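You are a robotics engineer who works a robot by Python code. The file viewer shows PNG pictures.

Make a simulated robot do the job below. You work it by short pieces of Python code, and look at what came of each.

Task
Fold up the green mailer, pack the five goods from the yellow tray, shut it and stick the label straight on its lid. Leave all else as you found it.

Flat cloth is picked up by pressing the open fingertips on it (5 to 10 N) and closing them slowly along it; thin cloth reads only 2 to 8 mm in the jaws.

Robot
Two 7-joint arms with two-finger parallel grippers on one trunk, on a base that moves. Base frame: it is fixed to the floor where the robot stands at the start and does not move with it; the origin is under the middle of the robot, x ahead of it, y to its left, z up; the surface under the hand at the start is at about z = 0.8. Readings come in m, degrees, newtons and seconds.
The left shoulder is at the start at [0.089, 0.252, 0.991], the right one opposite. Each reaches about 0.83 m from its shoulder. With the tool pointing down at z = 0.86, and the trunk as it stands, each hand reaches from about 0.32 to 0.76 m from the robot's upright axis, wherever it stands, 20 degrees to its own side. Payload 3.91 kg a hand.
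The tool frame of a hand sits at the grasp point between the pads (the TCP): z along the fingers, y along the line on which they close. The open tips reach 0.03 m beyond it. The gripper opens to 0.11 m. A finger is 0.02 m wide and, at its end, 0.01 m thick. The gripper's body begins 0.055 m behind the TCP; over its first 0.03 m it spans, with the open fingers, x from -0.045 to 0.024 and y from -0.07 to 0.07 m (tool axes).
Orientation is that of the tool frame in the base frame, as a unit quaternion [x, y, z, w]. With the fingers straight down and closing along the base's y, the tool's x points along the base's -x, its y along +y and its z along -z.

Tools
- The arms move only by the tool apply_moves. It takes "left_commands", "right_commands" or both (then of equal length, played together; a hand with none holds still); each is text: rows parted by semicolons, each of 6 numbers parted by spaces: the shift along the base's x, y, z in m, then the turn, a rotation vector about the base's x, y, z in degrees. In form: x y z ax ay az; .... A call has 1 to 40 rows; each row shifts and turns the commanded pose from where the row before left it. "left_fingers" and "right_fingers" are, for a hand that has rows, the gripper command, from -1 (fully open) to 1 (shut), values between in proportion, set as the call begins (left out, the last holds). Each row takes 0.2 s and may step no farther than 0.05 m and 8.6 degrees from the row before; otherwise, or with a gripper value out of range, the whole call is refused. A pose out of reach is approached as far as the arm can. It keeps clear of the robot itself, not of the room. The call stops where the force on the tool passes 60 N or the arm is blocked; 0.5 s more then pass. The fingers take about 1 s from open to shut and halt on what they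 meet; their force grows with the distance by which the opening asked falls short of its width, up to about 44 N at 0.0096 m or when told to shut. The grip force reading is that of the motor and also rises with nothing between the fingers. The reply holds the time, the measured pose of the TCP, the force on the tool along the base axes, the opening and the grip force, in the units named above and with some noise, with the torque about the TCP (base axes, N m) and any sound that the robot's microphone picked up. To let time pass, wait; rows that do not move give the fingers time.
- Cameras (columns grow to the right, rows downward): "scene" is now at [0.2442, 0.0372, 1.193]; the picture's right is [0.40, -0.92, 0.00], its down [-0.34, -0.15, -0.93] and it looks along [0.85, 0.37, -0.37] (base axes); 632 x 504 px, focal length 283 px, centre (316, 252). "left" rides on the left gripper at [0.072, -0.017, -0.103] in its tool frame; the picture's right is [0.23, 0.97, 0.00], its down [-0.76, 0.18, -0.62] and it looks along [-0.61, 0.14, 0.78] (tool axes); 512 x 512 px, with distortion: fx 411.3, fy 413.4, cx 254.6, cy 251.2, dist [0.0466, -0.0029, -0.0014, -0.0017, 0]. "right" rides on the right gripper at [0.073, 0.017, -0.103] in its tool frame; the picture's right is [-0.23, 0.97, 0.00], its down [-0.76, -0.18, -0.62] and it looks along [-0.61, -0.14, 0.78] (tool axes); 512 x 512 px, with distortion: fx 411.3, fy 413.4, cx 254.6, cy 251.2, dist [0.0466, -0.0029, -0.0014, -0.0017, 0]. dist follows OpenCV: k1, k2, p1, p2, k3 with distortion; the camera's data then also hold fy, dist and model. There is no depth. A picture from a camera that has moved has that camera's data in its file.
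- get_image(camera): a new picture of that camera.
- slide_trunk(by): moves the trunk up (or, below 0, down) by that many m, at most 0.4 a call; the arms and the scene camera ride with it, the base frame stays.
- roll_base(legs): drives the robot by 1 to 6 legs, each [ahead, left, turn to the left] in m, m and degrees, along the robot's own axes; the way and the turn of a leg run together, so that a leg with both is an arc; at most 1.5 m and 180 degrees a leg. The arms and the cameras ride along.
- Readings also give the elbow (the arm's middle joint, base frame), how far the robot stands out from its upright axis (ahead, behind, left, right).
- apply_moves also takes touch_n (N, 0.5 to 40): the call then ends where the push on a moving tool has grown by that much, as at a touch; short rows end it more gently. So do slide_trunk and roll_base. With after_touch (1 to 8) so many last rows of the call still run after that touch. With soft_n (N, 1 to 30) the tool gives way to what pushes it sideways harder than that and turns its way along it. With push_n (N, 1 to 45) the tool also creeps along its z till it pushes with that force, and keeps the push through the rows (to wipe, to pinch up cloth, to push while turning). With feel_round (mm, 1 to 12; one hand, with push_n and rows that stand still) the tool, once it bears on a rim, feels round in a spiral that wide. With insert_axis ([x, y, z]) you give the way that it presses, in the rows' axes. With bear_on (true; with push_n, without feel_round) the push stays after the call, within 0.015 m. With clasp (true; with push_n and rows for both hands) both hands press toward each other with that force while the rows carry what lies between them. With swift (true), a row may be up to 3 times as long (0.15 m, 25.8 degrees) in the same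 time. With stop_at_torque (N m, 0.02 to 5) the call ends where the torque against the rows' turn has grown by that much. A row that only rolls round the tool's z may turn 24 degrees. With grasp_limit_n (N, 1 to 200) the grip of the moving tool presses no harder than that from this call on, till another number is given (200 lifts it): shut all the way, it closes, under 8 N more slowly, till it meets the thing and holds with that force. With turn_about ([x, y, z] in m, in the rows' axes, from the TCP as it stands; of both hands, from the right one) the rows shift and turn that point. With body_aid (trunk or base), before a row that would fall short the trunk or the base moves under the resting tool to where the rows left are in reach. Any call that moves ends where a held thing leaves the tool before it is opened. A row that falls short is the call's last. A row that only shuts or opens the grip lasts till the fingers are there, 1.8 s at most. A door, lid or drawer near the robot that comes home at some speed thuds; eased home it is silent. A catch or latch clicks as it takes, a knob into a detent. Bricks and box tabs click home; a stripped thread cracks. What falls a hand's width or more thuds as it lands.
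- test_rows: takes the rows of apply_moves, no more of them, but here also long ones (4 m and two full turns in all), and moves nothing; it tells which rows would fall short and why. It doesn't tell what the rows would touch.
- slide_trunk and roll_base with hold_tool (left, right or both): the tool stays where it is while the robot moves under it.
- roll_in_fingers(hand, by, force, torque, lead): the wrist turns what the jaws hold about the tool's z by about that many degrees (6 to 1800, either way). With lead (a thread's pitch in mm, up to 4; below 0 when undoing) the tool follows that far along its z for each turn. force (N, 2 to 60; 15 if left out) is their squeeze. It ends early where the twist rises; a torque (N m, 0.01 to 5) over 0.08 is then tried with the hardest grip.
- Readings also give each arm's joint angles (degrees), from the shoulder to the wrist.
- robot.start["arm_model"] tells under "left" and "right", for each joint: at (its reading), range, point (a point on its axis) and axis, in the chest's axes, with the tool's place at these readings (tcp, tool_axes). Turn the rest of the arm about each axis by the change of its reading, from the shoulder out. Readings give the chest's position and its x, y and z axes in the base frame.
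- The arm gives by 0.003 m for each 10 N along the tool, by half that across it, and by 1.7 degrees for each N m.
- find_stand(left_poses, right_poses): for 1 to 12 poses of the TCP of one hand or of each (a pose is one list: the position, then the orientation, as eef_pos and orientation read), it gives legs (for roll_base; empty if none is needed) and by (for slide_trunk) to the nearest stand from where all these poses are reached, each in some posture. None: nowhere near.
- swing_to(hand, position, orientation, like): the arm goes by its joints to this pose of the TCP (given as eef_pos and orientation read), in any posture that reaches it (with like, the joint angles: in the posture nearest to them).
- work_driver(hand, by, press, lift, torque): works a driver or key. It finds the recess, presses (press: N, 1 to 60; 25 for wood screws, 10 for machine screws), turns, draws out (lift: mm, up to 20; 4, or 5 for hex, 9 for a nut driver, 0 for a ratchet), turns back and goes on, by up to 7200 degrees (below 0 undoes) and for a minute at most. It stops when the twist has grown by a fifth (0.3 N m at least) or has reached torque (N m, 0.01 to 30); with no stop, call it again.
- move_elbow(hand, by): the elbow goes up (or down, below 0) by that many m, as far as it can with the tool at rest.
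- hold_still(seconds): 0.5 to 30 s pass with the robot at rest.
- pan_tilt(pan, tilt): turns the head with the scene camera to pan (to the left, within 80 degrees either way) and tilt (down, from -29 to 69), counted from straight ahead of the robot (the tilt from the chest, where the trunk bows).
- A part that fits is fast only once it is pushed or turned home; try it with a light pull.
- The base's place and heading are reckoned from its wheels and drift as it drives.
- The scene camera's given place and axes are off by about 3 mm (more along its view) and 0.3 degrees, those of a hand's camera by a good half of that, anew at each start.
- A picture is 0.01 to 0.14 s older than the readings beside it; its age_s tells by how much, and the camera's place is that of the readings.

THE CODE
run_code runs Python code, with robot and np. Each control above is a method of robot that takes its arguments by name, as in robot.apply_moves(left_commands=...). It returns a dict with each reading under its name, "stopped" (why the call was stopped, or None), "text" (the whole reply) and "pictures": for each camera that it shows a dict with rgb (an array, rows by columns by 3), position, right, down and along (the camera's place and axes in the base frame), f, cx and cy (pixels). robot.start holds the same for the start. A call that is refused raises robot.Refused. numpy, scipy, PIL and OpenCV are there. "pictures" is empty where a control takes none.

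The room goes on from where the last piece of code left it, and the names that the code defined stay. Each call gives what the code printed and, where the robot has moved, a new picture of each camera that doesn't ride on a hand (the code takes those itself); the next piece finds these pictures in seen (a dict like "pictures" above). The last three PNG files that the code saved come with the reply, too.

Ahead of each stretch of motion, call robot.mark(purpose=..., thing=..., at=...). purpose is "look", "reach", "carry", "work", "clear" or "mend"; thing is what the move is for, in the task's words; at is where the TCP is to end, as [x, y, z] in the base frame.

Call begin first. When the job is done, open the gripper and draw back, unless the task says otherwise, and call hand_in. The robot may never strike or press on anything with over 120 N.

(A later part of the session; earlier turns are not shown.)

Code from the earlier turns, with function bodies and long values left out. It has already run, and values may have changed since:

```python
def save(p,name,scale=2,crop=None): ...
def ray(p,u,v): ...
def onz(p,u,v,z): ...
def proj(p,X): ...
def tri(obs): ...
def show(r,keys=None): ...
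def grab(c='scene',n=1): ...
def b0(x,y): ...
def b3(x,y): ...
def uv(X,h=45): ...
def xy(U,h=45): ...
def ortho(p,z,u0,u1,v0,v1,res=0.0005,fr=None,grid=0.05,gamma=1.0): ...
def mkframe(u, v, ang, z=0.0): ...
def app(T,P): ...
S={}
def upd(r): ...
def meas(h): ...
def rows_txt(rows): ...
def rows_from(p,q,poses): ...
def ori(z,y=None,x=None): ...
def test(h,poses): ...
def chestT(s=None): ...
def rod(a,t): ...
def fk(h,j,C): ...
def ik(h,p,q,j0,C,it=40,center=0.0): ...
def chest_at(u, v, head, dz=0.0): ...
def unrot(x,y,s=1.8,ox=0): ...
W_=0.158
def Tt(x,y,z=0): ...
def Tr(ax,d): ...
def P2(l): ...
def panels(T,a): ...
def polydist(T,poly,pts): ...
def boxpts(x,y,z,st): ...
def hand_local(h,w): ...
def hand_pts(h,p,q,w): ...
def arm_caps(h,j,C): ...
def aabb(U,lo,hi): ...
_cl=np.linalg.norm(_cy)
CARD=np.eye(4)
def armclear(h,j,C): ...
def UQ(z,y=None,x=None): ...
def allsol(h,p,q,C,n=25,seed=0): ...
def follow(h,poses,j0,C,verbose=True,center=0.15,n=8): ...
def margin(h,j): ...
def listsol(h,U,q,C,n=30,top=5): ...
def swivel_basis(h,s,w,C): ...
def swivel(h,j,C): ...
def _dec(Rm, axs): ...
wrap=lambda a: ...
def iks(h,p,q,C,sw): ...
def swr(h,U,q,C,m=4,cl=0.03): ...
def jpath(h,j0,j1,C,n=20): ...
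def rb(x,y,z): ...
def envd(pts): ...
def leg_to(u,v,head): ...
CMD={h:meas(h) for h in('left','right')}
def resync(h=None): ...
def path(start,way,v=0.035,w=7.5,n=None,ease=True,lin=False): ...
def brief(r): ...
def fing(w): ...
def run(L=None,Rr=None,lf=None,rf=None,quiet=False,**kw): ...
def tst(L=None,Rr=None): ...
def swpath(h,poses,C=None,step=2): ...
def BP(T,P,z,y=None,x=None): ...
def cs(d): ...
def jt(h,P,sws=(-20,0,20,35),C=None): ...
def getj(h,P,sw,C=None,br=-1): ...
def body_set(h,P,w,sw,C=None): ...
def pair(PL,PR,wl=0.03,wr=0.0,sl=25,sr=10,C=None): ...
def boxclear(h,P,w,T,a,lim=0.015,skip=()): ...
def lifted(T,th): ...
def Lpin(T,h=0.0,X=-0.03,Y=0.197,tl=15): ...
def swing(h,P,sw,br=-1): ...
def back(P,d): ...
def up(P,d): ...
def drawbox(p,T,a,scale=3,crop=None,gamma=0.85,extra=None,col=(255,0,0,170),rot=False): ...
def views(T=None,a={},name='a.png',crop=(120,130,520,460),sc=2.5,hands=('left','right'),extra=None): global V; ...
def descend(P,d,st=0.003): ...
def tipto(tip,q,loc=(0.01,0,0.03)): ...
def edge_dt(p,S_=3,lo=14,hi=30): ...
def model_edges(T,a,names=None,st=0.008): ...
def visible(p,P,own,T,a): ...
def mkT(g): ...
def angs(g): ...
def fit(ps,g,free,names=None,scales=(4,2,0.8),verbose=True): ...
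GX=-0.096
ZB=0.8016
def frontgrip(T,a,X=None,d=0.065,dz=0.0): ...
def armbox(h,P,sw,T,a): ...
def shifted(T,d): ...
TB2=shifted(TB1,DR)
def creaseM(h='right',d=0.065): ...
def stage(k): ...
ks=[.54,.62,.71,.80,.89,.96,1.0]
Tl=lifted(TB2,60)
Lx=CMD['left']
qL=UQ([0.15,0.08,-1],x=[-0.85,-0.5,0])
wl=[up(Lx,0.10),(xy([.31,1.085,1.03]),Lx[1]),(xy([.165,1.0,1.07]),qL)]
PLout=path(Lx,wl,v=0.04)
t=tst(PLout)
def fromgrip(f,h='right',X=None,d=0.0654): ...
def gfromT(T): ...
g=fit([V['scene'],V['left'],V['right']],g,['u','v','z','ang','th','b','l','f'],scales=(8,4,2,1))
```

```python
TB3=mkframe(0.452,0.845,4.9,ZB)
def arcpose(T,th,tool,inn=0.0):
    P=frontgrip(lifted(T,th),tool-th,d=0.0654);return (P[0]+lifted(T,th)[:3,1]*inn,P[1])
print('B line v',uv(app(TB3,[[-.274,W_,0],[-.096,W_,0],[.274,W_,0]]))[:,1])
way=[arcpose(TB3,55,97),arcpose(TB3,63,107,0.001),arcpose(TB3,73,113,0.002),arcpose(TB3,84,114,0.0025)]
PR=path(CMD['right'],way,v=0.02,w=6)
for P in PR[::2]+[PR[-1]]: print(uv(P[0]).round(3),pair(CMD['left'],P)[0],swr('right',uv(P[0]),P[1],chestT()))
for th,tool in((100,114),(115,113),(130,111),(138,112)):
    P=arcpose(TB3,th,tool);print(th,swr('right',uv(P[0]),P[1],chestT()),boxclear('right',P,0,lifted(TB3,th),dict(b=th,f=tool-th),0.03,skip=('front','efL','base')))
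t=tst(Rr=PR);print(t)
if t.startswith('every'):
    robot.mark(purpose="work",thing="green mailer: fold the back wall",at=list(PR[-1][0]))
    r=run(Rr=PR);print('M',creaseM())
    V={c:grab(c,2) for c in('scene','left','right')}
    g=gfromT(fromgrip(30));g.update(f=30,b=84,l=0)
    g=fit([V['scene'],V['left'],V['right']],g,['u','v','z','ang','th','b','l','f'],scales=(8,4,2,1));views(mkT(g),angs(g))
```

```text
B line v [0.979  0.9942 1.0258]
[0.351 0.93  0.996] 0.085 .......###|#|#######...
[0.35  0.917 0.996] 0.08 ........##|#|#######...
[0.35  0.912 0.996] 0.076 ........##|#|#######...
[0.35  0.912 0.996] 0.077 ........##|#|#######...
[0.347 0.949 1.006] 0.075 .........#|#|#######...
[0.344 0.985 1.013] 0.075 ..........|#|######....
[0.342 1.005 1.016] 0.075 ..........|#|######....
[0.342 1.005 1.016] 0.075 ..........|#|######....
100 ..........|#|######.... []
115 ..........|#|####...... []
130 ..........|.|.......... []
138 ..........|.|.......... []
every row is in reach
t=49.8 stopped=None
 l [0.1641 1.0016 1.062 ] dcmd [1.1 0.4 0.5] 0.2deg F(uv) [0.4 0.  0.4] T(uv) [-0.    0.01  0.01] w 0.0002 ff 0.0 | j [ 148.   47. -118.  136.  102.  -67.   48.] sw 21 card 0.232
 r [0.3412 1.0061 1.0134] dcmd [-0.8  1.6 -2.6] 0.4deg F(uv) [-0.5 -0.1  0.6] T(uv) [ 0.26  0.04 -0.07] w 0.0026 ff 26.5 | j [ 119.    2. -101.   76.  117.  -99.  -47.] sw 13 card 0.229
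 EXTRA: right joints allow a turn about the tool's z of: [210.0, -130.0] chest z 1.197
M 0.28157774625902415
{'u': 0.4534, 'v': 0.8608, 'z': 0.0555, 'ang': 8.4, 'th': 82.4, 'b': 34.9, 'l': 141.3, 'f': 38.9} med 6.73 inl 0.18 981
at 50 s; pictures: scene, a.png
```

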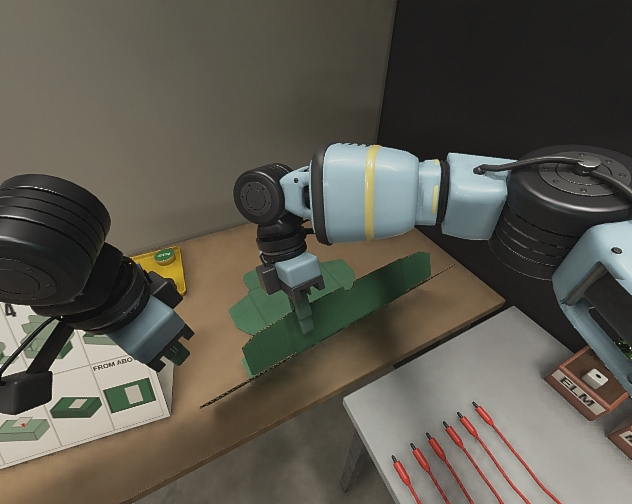

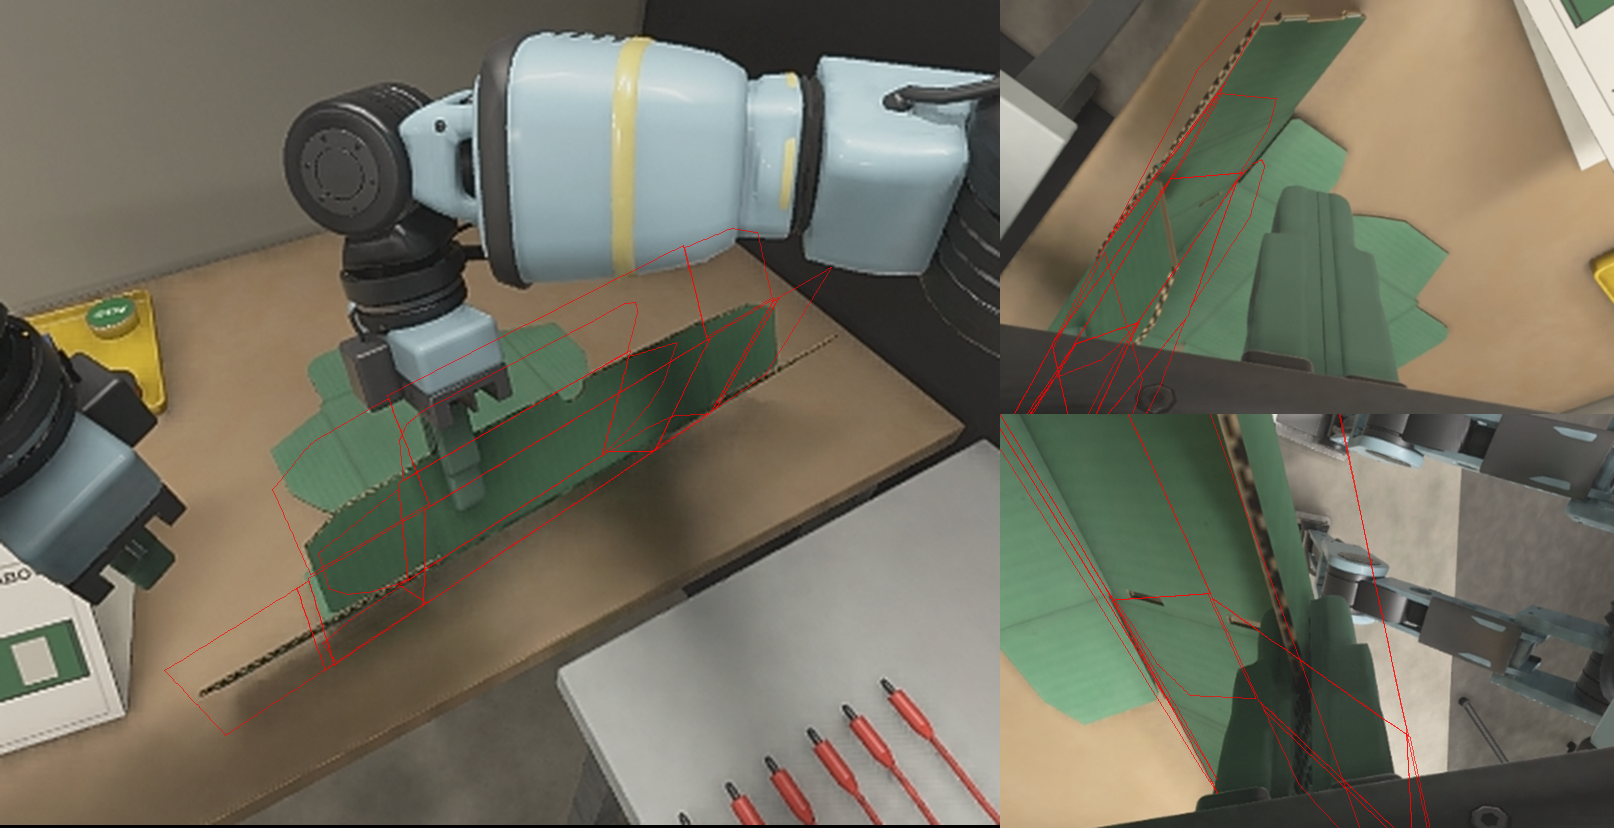

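```python
g=gfromT(fromgrip(51));g.update(f=51,b=54,l=8);print({k:round(float(v),3) for k,v in g.items()})
g=fit([V['scene'],V['left'],V['right']],g,['u','v','z','th','b','l','f'],scales=(3,2,1));views(mkT(g),angs(g))
```

```text
{'u': 0.445, 'v': 0.901, 'ang': 4.621, 'th': 62.972, 'z': 0.011, 'f': 51.0, 'b': 54.0, 'l': 8.0}
{'u': 0.4447, 'v': 0.9, 'z': 0.0113, 'th': 63.6, 'b': 54.6, 'l': 8.7, 'f': 49.8} med 1.31 inl 0.44 1100
at 50 s; pictures: a.png
```

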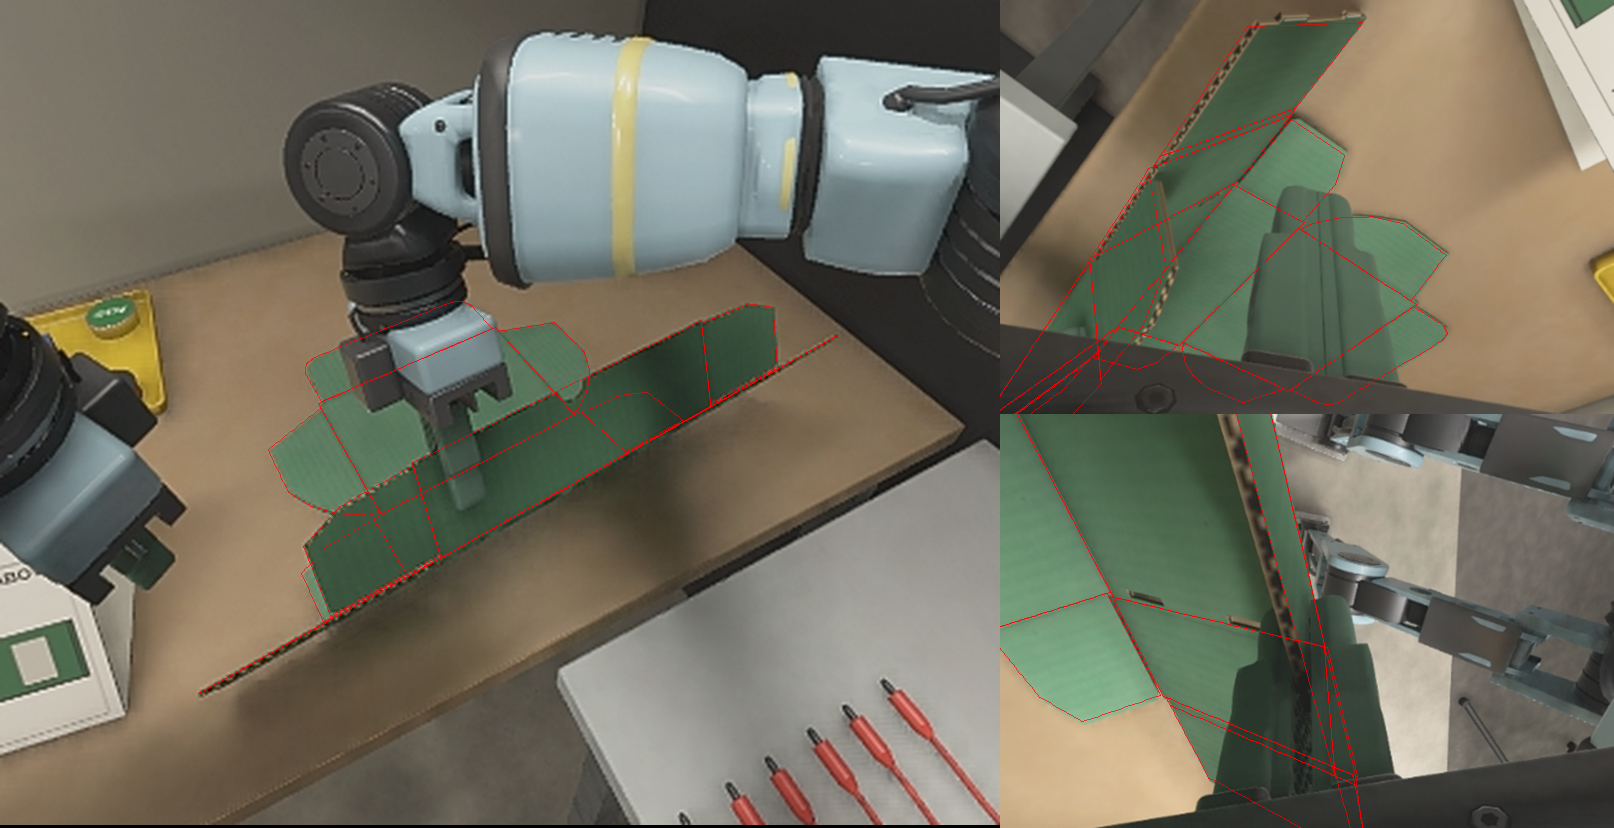

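```python
G=g
save((255*(V['right']['rgb']/255.)**0.7).astype(np.uint8),'a.png',4,(200,0,512,300))
x0,y0,h0=S['robot x, y, heading']
def torob(X): d=np.array(X[:2])-[x0,y0];c,s=cs(h0);return np.array([d[0]*c+d[1]*s,-d[0]*s+d[1]*c]).round(3)
for px in((250,85),(270,85),(232,8),(300,120),(330,35)):
    print(px,[torob(onz(V['right'],*px,z)) for z in(0,0.1,0.45)])
for st in((0.17,0.613,20,0),(0.165,0.635,38,0),(0.15,0.66,35,0)):
    C=chest_at(*st);print(st,uv(fk('left',np.zeros(7),C)[2][1]).round(2),uv(fk('right',np.zeros(7),C)[2][1]).round(2))
    T=mkframe(0.445,0.91,4.7,ZB)
    for th,tool in((76,126),(90,126),(105,122),(120,118),(132,115),(132,105)):
        P=arcpose(T,th,tool);print('  ',th,tool,swr('right',uv(P[0]),P[1],C))
    T=mkframe(0.47,0.97,12,ZB)
    for P in(BP(T,[-.18,.17,.05],[.6,.3,-.74],x=[0,-1,0]),BP(T,[-.23,-.005,.005],[0,.77,-.64],x=[0,-.64,-.77]),BP(T,[-.118,.07,.06],[0,0,-1],x=[0,-1,0]),BP(mkframe(.4,1.0,-15,ZB),[-.118,.07,.06],[0,0,-1],x=[0,-1,0])): print('   L',swr('left',uv(P[0]),P[1],C))
    T=mkframe(.4,1.0,-15,ZB)
    for P in(BP(T,[.18,.17,.05],[-.6,.3,-.74],x=[0,-1,0]),BP(T,[.23,-.005,.03],[0,.7,-.7],x=[0,.7,.7]),BP(T,[.118,.07,.06],[0,0,-1],x=[0,-1,0])): print('   R',swr('right',uv(P[0]),P[1],C))
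```

```text
(250, 85) [array([-0.027,  0.068]), array([0.019, 0.059]), array([0.181, 0.025])]
(270, 85) [array([-0.088,  0.057]), array([-0.036,  0.048]), array([0.145, 0.018])]
(232, 8) [array([ 0.065, -0.092]), array([ 0.103, -0.087]), array([ 0.236, -0.071])]
(300, 120) [array([-0.216,  0.133]), array([-0.152,  0.117]), array([0.069, 0.063])]
(330, 35) [array([-0.233, -0.102]), array([-0.169, -0.096]), array([ 0.059, -0.076])]
(0.17, 0.613, 20, 0) [-0.04  0.77  1.19] [0.42 0.55 1.19]
   76 126 ..........|.|..........
   90 126 ..........|.|..........
   105 122 ..........|.|..........
   120 118 ..........|.|..........
   132 115 ..........|.|..........
   132 105 ..........|.|..........
   L ##########|#|##........
   L ##........|.|.#........
   L ......####|#|#####.....
   L .....#####|#|#####.....
   R ##########|#|####......
   R kk...k##bb|b|###XX.....
   R .....#####|#|####......
(0.165, 0.635, 38, 0) [-0.08  0.72  1.19] [0.42 0.65 1.19]
   76 126 ..........|.|#####.....
   90 126 ..........|.|#####.....
   105 122 ..........|.|#####.....
   120 118 ..........|.|#####.....
   132 115 ..........|#|#####.....
   132 105 ........##|#|#####.....
   L ##########|#|###.......
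   L ###.......|.|..........
   L ....######|#|####......
   L ...#######|#|#####.....
   R kkk####bbb|b|###XXXX...
   R kkkkkk###b|b|###XXXXXX.
   R ......#bbb|#|###XX.....
(0.15, 0.66, 35, 0) [-0.09  0.75  1.19] [0.41 0.67 1.19]
   76 126 ..........|#|#####.....
   90 126 ..........|.|#####.....
   105 122 ..........|.|#####.....
   120 118 ..........|.|#####.....
   132 115 ..........|#|#####.....
   132 105 ........##|#|#####.....
   L ##########|#|##........
   L ##........|.|..........
   L .....#####|#|####......
   L ....######|#|#####.....
   R kkk####bbb|b|###XXXX...
   R kkkkkk####|#|###XXXXXX.
   R ......##b#|#|###XX.....
at 50 s; pictures: a.png
```

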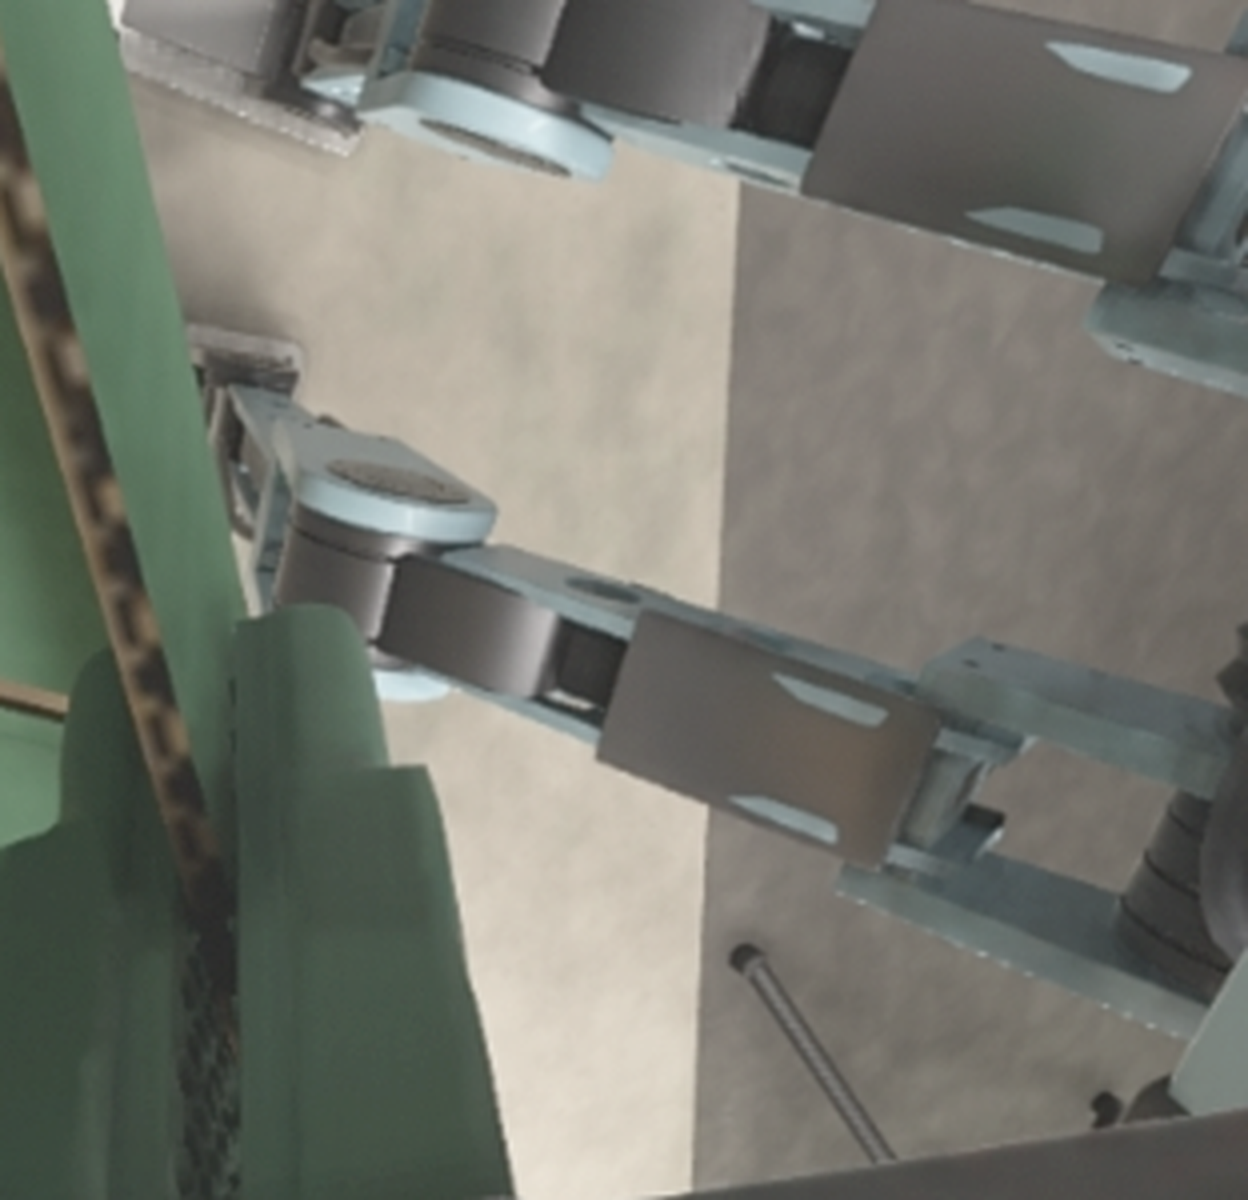

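```python
lg=leg_to(0.16,0.645,36);print(lg)
robot.mark(purpose="work",thing="green mailer: fold the back wall",at=list(meas('right')[0]))
r=upd(robot.roll_base(legs=[lg],hold_tool='right'));brief(r);print(uv([*S['robot x, y, heading'][:2],0]),S['robot x, y, heading'][2])
resync()
r=upd(robot.pan_tilt(pan=-18,tilt=44))
V={c:grab(c,2) for c in('scene','left','right')}
g=gfromT(fromgrip(50));g.update(f=50,b=54,l=8)
g=fit([V['scene'],V['left'],V['right']],g,['u','v','z','th','b','l','f'],scales=(3,2,1))
EDGE=[xy([[-.3,.951,.8],[.885,.945,.8],[.885,1.57,.8],[-.3,1.57,.8]]),xy([[.389,.6,.8],[.389,.931,.8],[.888,.927,.8],[.888,.6,.8]]),app(CARD,P2([(0,0),(.44,0),(.44,_cl),(0,_cl)]))]
views(mkT(g),angs(g),extra=EDGE)
```

```text
[0.02737372788792997, 0.019115173499586212, 15.899999999999999]
t=52.8 stopped=None
 l [0.0457 1.0164 1.0611] dcmd [-117.4   15.1   -0.4] 15.9deg F(uv) [0.2 0.5 0. ] T(uv) [-0.01  0.04 -0.01] w 0.0002 ff 0.0 | j [ 148.   47. -118.  136.  102.  -67.   48.] sw 21 card 0.235
 r [0.3406 1.0077 1.0124] dcmd [-1.4  3.2 -3.6] 0.2deg F(uv) [-0.5  0.1 -0.2] T(uv) [0.24 0.18 0.07] w 0.0026 ff 26.4 | j [ 122.   29. -104.  104.  118.  -92.  -32.] sw 13 wall 0.220 chest z 1.197
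[0.1597 0.6411 0.    ] 35.9
{'u': 0.4438, 'v': 0.9024, 'z': 0.0088, 'th': 63.5, 'b': 53.8, 'l': 10.4, 'f': 49.0} med 1.26 inl 0.46 827
at 54 s; pictures: scene, a.png
```

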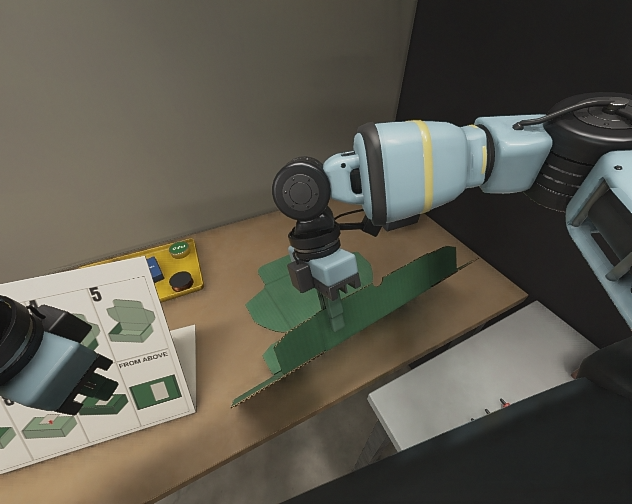

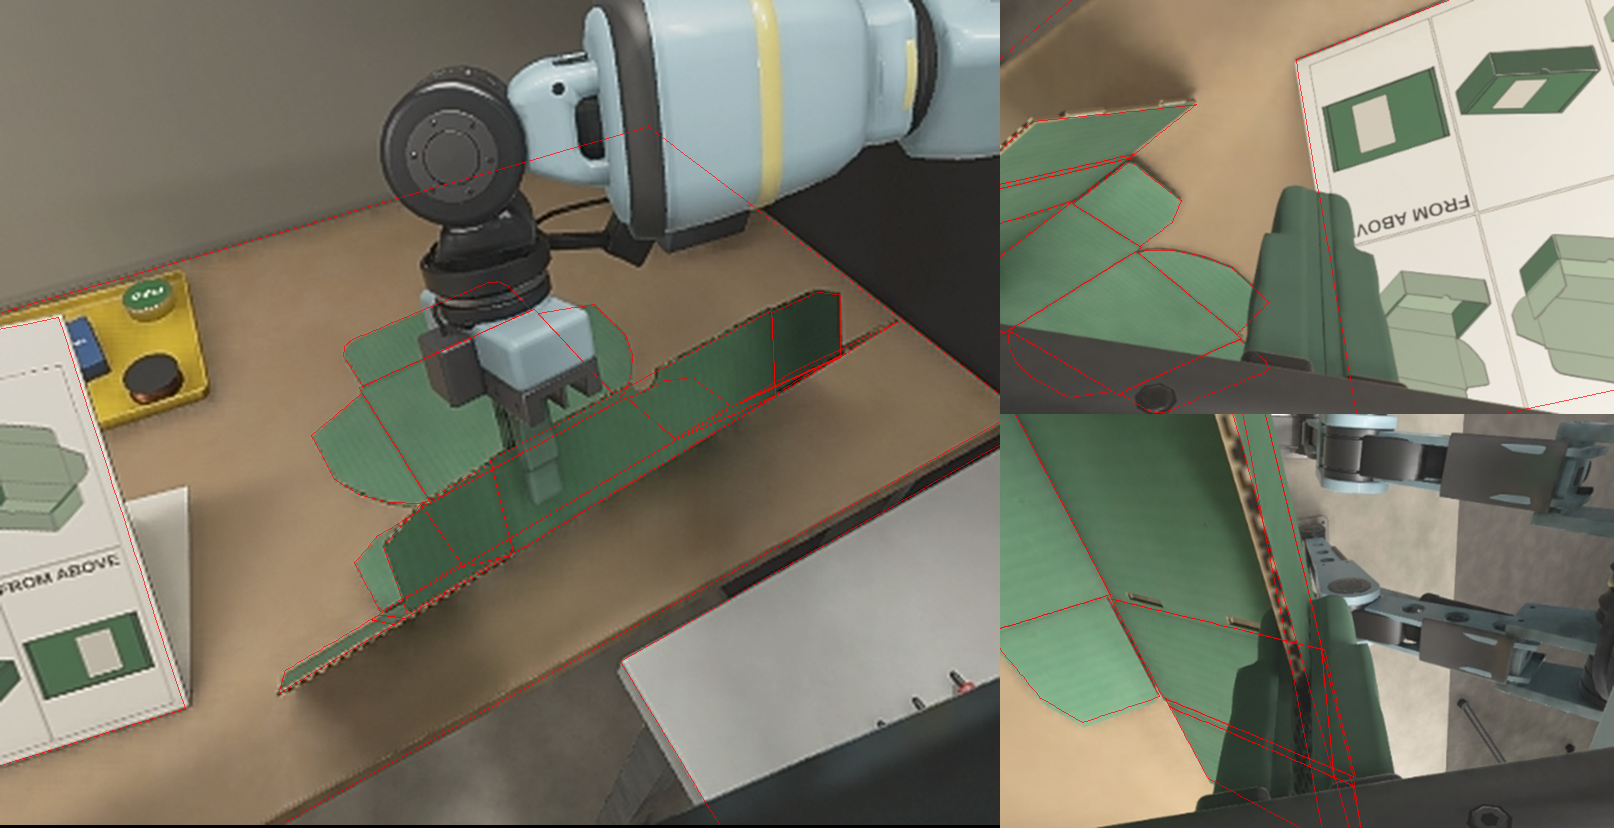

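```python
gg=gfromT(fromgrip(49.3));print({k:round(float(v),4) for k,v in gg.items()})
TB3=mkframe(gg['u'],gg['v'],gg['ang'],ZB)
way=[arcpose(TB3,70,125,0.001),arcpose(TB3,78,129,0.003)]
PR=path(CMD['right'],way,v=0.01,w=4);t=tst(Rr=PR);print(t,len(PR))
def look_state(f,b,l=0,cams=('scene','left','right'),free=('u','v','z','th','b','l','f'),**kw):
    global V,G
    V={c:grab(c,2) for c in('scene','left','right')}
    g=gfromT(fromgrip(f));g.update(f=f,b=b,l=l);print({k:round(float(v),3) for k,v in g.items()})
    G=fit([V[c] for c in cams],g,list(free),scales=(3,2,1));views(mkT(G),angs(G),**kw)
if t.startswith('every'):
    r=run(Rr=PR);print('M',creaseM());look_state(52,74,2)
```

```text
{'u': 0.4457, 'v': 0.8992, 'ang': 4.7794, 'th': 64.709, 'z': 0.008}
every row is in reach 8
t=56.1 stopped=None
 l [0.0458 1.0164 1.0612] dcmd [0.1 0.  0.1] 0.0deg F(uv) [-0.2 -0.4  0.2] T(uv) [ 0.01 -0.02  0.02] w 0.0002 ff 0.1 | j [ 148.   47. -118.  136.  102.  -67.   48.] sw 21 card 0.235
 r [0.3364 1.0563 1.0066] dcmd [ 0.2 -1.2  2.6] 0.3deg F(uv) [ 0.9 -0.9  0.7] T(uv) [ 0.15  0.12 -0.03] w 0.0026 ff 26.5 | j [ 116.   18. -104.   78.  125. -106.  -43.] sw 13 card 0.181
 EXTRA: right joints allow a turn about the tool's z of: [240.0, -130.0] chest z 1.197
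M 0.2369231425973477
{'u': 0.446, 'v': 0.902, 'ang': 4.817, 'th': 76.694, 'z': 0.0, 'f': 52.0, 'b': 74.0, 'l': 2.0}
{'u': 0.4422, 'v': 0.9275, 'z': 0.0101, 'th': 67.2, 'b': 56.9, 'l': 11.1, 'f': 61.3} med 2.32 inl 0.32 1066
at 56 s; pictures: scene, a.png
```

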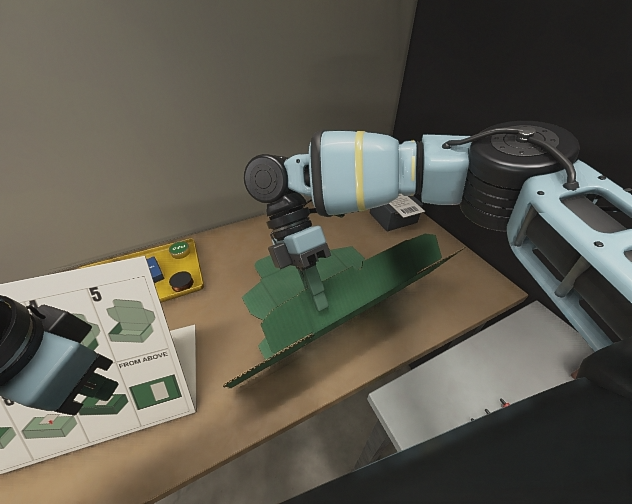

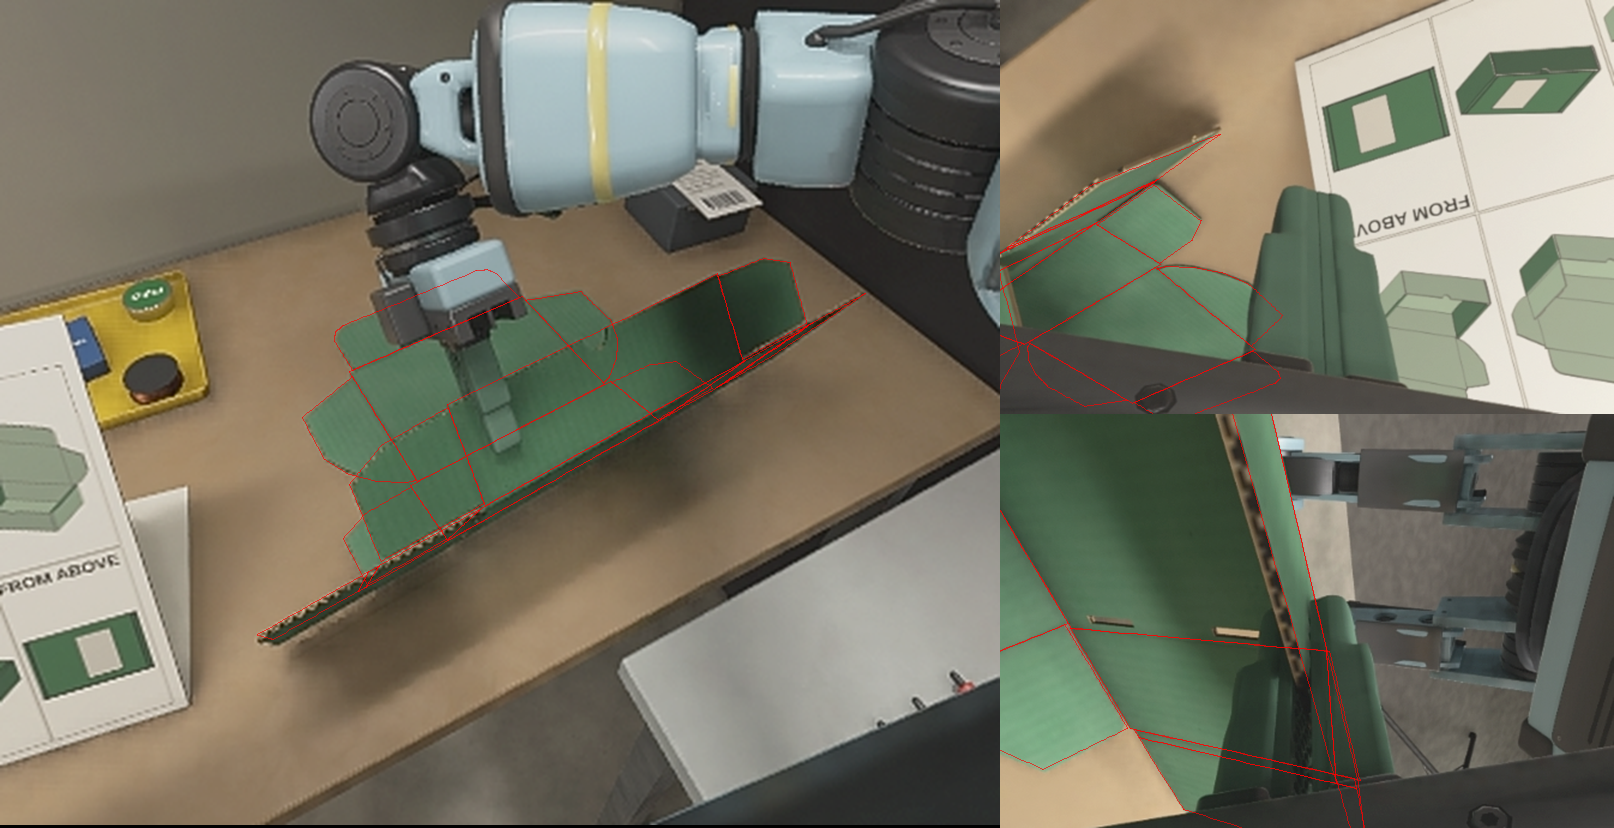

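```python
TB4=mkframe(0.49,0.865,4.8,ZB)
def Lanc(T,h=0.0,X=-0.095,Y=0.285,tl=28):
    c,s=cs(tl);return BP(T,[X,Y,0.03*c+0.01*s+0.0015+h],[s,0.05,-c],x=[-1,0,0])
PLp=Lanc(TB4);jt('left',PLp,sws=(10,25,35));print(uv(PLp[0]))
for th,tool in((45,98),(60,100),(75,102),(90,103),(98,104)):
    P=arcpose(TB4,th,tool);Tl=lifted(TB4,th);a=dict(b=th,f=tool-th)
    print(th,pair(PLp,P,0,sl=22,sr=13),boxclear('left',PLp,0,Tl,a,0.04,skip=('back','lid','dL')),armbox('left',PLp,22,Tl,a),swr('right',uv(P[0]),P[1],chestT()))
for th,tool in((110,110),(122,114),(133,118)):
    P=arcpose(TB4,th,tool);print(th,swr('right',uv(P[0]),P[1],chestT()))
PRa=arcpose(TB4,45,98);PR=path(CMD['right'],[PRa],v=0.02,w=5)
wl=[(xy([.17,1.075,1.05]),PLp[1]),(xy([.30,1.125,0.97]),PLp[1]),up(PLp,0.012)]
PL=path(CMD['left'],wl);Tl=lifted(TB4,45);a=dict(b=45,f=53)
for P in PL[::2]: print(uv(P[0]).round(3),pair(P,PRa,0,sl=22,sr=13)[0],boxclear('left',P,0,Tl,a,0.04),armbox('left',P,22,Tl,a))
Tl=lifted(TB4,98);a=dict(b=98,f=6);PRt=arcpose(TB4,98,104)
wo=[(PLp[0]+xy([-.05,0,.06]),PLp[1]),(xy([.235,1.11,1.0]),PLp[1]),(xy([.17,1.04,1.05]),PLp[1])]
print('exit')
for P in path(PLp,wo)[::2]: print(uv(P[0]).round(3),pair(P,PRt,0,sl=22,sr=13)[0],boxclear('left',P,0,Tl,a,0.04),armbox('left',P,22,Tl,a))
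```

```text
left [0.371 1.141 0.834] z [ 0.46  0.09 -0.88] x [-0.88 -0.05 -0.47]
     sw 10 [ 100.   -2. -109.   65.   87.  -40.   -7.] card 0.04
     sw 25 [ 107.   -6. -121.   65.  100.  -32.   -8.] card 0.048
     sw 35 [ 111.   -9. -129.   65.  -69.   27.  169.] card 0.056
     sw 35 [ 111.   -9. -129.   65.  111.  -27.  -11.] card 0.056
[0.3715 1.1411 0.8343]
45 (0.104, True, True) ['fp-wood 2', 'fm-wood 1'] ('dL', np.float64(0.146), ('card', np.float64(0.046))) ........##|#|####......
60 (0.075, True, True) ['fp-wood 2', 'fm-wood 1'] ('efL', np.float64(0.124), ('card', np.float64(0.046))) .........#|#|####......
75 (0.046, True, True) ['fp-wood 2', 'fm-wood 1'] ('efL', np.float64(0.085), ('card', np.float64(0.046))) .........#|#|#####.....
90 (0.026, True, True) ['fp-wood 2', 'fm-wood 1'] ('efL', np.float64(0.049), ('card', np.float64(0.046))) .........#|#|#####.....
98 (0.018, True, True) ['body-base 37', 'body-front 37', 'body-efL 38', 'wrist-efL 27', 'body-wL 38', 'fp-wood 2', 'fm-wood 1'] ('efL', np.float64(0.027), ('card', np.float64(0.046))) .........#|#|#####.....
110 .........#|#|#####.....
122 ..........|#|#####.....
133 ..........|#|#####.....
[0.051 1.02  1.061] 0.224 [] ('efL', np.float64(0.346), ('card', np.float64(0.233)))
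[0.077 1.033 1.06 ] 0.212 [] ('efL', np.float64(0.343), ('card', np.float64(0.221)))
[0.105 1.046 1.058] 0.2 [] ('efL', np.float64(0.335), ('card', np.float64(0.202)))
[0.137 1.06  1.054] 0.183 [] ('efL', np.float64(0.323), ('card', np.float64(0.181)))
[0.17  1.075 1.05 ] 0.155 [] ('efL', np.float64(0.308), ('card', np.float64(0.161)))
[0.21  1.092 1.036] 0.119 [] ('efL', np.float64(0.284), ('card', np.float64(0.138)))
[0.254 1.109 1.009] 0.088 [] ('efL', np.float64(0.254), ('card', np.float64(0.114)))
[0.294 1.123 0.976] 0.082 [] ('efL', np.float64(0.227), ('card', np.float64(0.093)))
[0.324 1.132 0.941] 0.082 [] ('efL', np.float64(0.203), ('card', np.float64(0.073)))
[0.35  1.138 0.898] 0.091 [] ('efL', np.float64(0.183), ('card', np.float64(0.055)))
[0.368 1.141 0.855] 0.102 ['fp-lid 23', 'fm-lid 22', 'fp-dL 28', 'fm-dL 28', 'fp-wood 23', 'fm-wood 22'] ('dL', np.float64(0.167), ('card', np.float64(0.049)))
exit
[0.361 1.142 0.846] 0.016 ['body-base 38', 'body-front 36', 'fp-lid 13', 'fm-lid 13', 'body-efL 36', 'wrist-efL 29', 'fp-dL 17', 'fm-dL 17', 'body-wL 38', 'fp-wood 14', 'fm-wood 13'] ('efL', np.float64(0.029), ('card', np.float64(0.042)))
[0.322 1.141 0.893] 0.038 ['body-efL 27'] ('efL', np.float64(0.053), ('card', np.float64(0.045)))
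[0.283 1.134 0.943] 0.048 ['body-efL 24'] ('efL', np.float64(0.097), ('card', np.float64(0.066)))
[0.245 1.118 0.989] 0.068 [] ('efL', np.float64(0.146), ('card', np.float64(0.092)))
[0.211 1.086 1.023] 0.105 [] ('efL', np.float64(0.186), ('card', np.float64(0.133)))
[0.177 1.048 1.046] 0.14 [] ('efL', np.float64(0.225), ('card', np.float64(0.176)))
at 56 s; pictures: none, as the robot has not moved
```

```python
PRa=arcpose(TB4,44,92);PR=path(CMD['right'],[PRa],v=0.02,w=5)
PL=path(CMD['left'],wl,v=0.04);t=tst(PL,PR);print(t,len(PL),len(PR))
if t.startswith('every'):
    robot.mark(purpose="mend",thing="green mailer: anchor the lid, which slid",at=list(PL[-1][0]))
    r=run(PL,PR);print('M',creaseM());look_state(48,42,2)
```

```text
every row is in reach 20 11
t=60.4 stopped=None
 l [0.3743 1.1416 0.8476] dcmd [2.9 0.5 1.3] 0.2deg F(uv) [-0.3  0.1 -0.5] T(uv) [ 0.01 -0.01  0.03] w 0.0002 ff 0.0 | j [ 105.   -3. -114.   67.   93.  -38.   -6.] sw 17 card 0.048
 r [0.3919 0.9018 0.9765] dcmd [ 1.5 -1.7 -0.2] 0.2deg F(uv) [ 0.4  0.5 -0.2] T(uv) [ 0.11  0.15 -0.03] w 0.0026 ff 27.0 | j [ 124.   50. -110.  143.   90.  -78.  -12.] sw 12 wall 0.131
 EXTRA: left joints allow a turn about the tool's z of: [160.0, -180.0] | right joints allow a turn about the tool's z of: [180.0, -160.0] chest z 1.197
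M 0.08818006986019965
{'u': 0.492, 'v': 0.864, 'ang': 5.014, 'th': 43.957, 'z': -0.0, 'f': 48.0, 'b': 42.0, 'l': 2.0}
{'u': 0.4898, 'v': 0.8657, 'z': 0.0016, 'th': 42.4, 'b': 42.2, 'l': 0.3, 'f': 49.4} med 3.37 inl 0.34 652
at 60 s; pictures: scene, a.png
```

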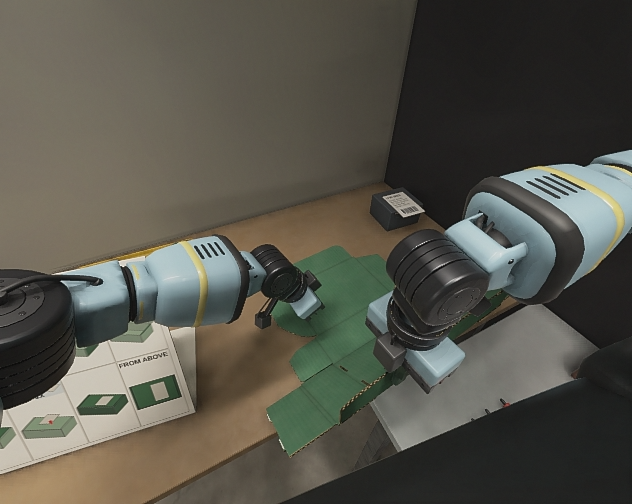

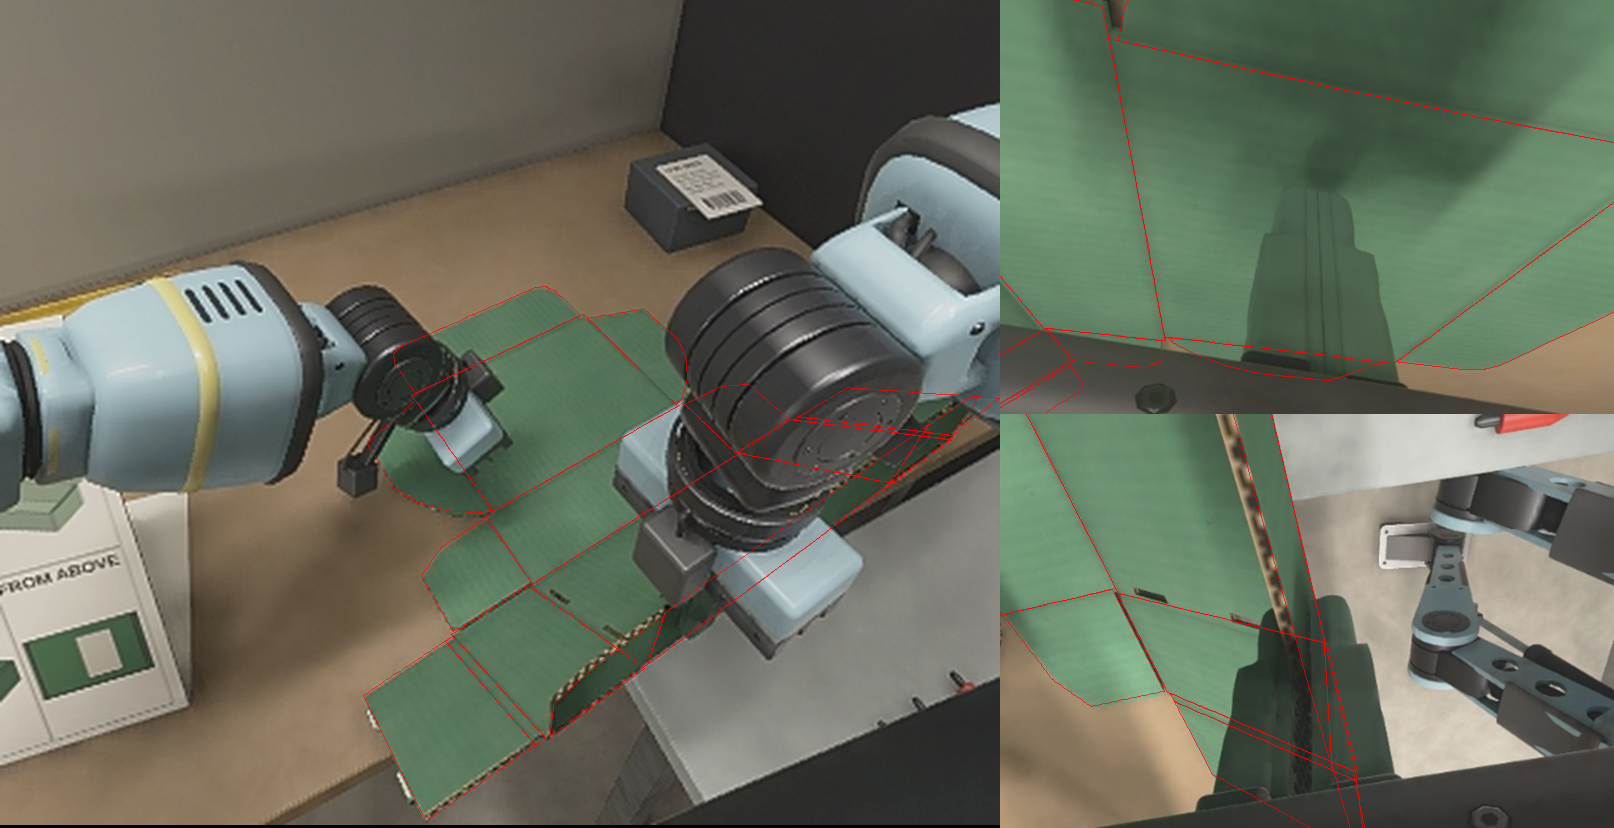

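```python
r=run(L=descend(CMD['left'],0.0175,0.0058)+[up(CMD['left'],-0.0175)])
gg=gfromT(fromgrip(48.6));TB4=mkframe(gg['u'],gg['v'],gg['ang'],ZB)
way=[arcpose(TB4,58,93,0.001),arcpose(TB4,73,94,0.002),arcpose(TB4,89,95,0.003)]
PR=path(CMD['right'],way,v=0.02,w=4);t=tst(Rr=PR);print(t,len(PR),pair(meas('left'),PR[-1],0,sl=17,sr=13))
if t.startswith('every') and S['left_contact_force'][2]>6:
    robot.mark(purpose="work",thing="green mailer: fold the back wall",at=list(PR[-1][0]))
    r=run(Rr=PR);print('M',creaseM());look_state(6,88,0)
```

```text
t=61.3 stopped=None
 l [0.3719 1.1432 0.8333] dcmd [0.4 2.1 4.5] 0.3deg F(uv) [-2.5 -0.3  8.7] T(uv) [-0.01 -0.01 -0.03] w 0.0002 ff 0.7 | j [ 103.   -4. -114.   65.   92.  -37.   -7.] sw 17 card 0.043
 r [0.3918 0.9016 0.9768] dcmd [ 1.4 -1.8  0.1] 0.2deg F(uv) [ 0.5  0.8 -0.3] T(uv) [0.19 0.15 0.  ] w 0.0026 ff 26.8 | j [ 124.   50. -110.  143.   90.  -78.  -12.] sw 12 wall 0.132
 EXTRA: left joints allow a turn about the tool's z of: [160.0, -180.0] chest z 1.197
every row is in reach 9 (0.042, True, True)
t=63.4 stopped=None
 l [0.372  1.1435 0.8331] dcmd [0.5 2.4 4.3] 0.3deg F(uv) [0.3 1.1 6.8] T(uv) [ 0.02 -0.06  0.05] w 0.0002 ff 0.6 | j [ 102.   -4. -114.   65.   92.  -36.   -7.] sw 16 card 0.043
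 r [0.3824 1.015  1.0225] dcmd [ 0.8 -2.2  0.8] 0.7deg F(uv) [-2.5 -2.3  2.3] T(uv) [-0.33  0.01  0.03] w 0.0026 ff 27.0 | j [ 125.   40. -104.  117.  103.  -84.  -30.] sw 12 wall 0.169
 EXTRA: right joints allow a turn about the tool's z of: [220.0, -140.0] chest z 1.199
M -0.17219477842597075
{'u': 0.491, 'v': 0.861, 'ang': 5.069, 'th': 89.501, 'z': -0.003, 'f': 6.0, 'b': 88.0, 'l': 0.0}
{'u': 0.491, 'v': 0.8621, 'z': -0.0017, 'th': 87.9, 'b': 88.8, 'l': 0.2, 'f': 8.0} med 2.94 inl 0.35 770
at 63 s; pictures: scene, a.png
```

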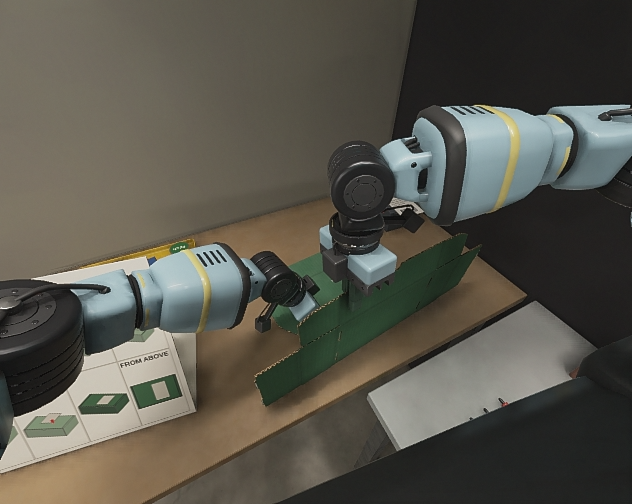

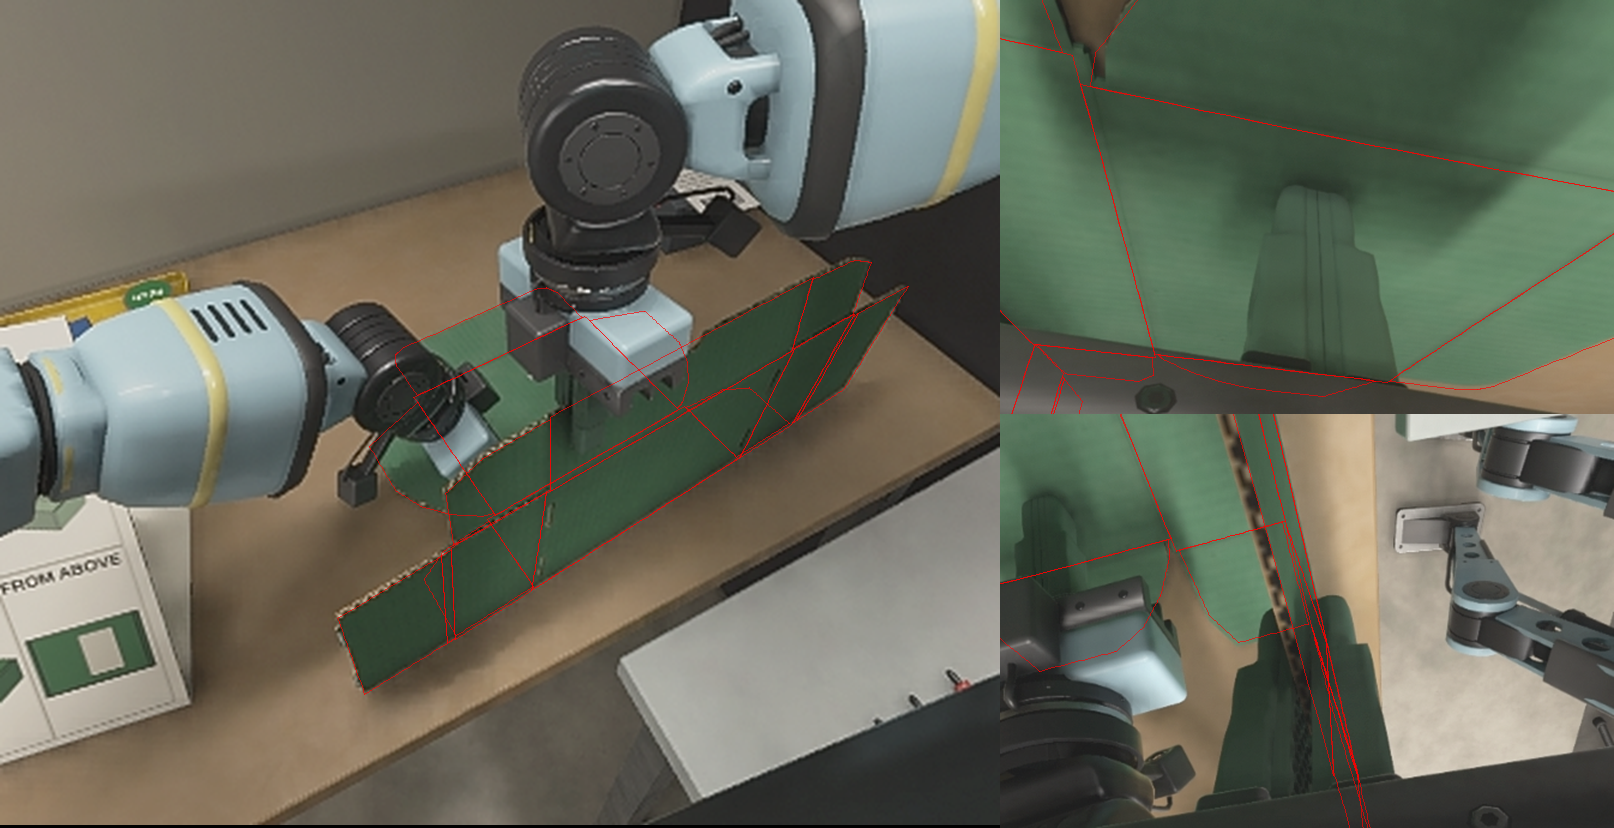

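```python
Lx=CMD['left']
wo=[(Lx[0]+xy([-.045,0,.06]),Lx[1]),(xy([.24,1.115,1.0]),Lx[1]),(xy([.165,1.03,1.05]),UQ([0.3,0.2,-1],x=[-0.7,-0.7,0]))]
PLo=path(Lx,wo,v=0.035)
PRp=arcpose(TB4,91,97,0.005)
PR0=path(CMD['right'],[PRp],n=2)
PR1=path(PRp,[arcpose(TB4,103,108,0.005),arcpose(TB4,116,118,0.0045)],v=0.015,w=4)
PL=[Lx]*2+PLo;PR=PR0+[PRp]*7+PR1;ths=[90]*9+list(np.linspace(92,116,len(PR1)))
for i in range(0,max(len(PL),len(PR)),2):
    a_,b_=PL[min(i,len(PL)-1)],PR[min(i,len(PR)-1)];th=ths[min(i,len(ths)-1)]
    print(i,uv(a_[0]).round(3),pair(a_,b_,0,sl=17,sr=12)[0],boxclear('left',a_,0,lifted(TB4,th),dict(b=th,f=4),0.03,skip=('lid','dL')),armbox('left',a_,17,lifted(TB4,th),dict(b=th,f=4)))
print(tst(PL,PR))
```

```text
0 [0.371 1.141 0.829] 0.04 ['fp-wood -4', 'fm-wood -4'] ('efL', np.float64(0.055), ('card', np.float64(0.043)))
2 [0.364 1.142 0.839] 0.033 ['fp-wood 7', 'fm-wood 6'] ('efL', np.float64(0.061), ('card', np.float64(0.039)))
4 [0.332 1.142 0.882] 0.04 [] ('efL', np.float64(0.072), ('card', np.float64(0.039)))
6 [0.298 1.137 0.927] 0.046 [] ('efL', np.float64(0.101), ('card', np.float64(0.053)))
8 [0.264 1.129 0.972] 0.056 [] ('efL', np.float64(0.141), ('card', np.float64(0.081)))
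10 [0.237 1.112 1.003] 0.076 [] ('efL', np.float64(0.162), ('card', np.float64(0.103)))
12 [0.216 1.091 1.023] 0.094 [] ('efL', np.float64(0.182), ('card', np.float64(0.133)))
14 [0.195 1.068 1.039] 0.108 [] ('efL', np.float64(0.209), ('card', np.float64(0.166)))
16 [0.175 1.044 1.048] 0.13 [] ('efL', np.float64(0.239), ('card', np.float64(0.198)))
18 [0.165 1.03  1.05 ] 0.138 [] ('efL', np.float64(0.254), ('card', np.float64(0.213)))
every row is in reach
at 63 s; pictures: scene
```

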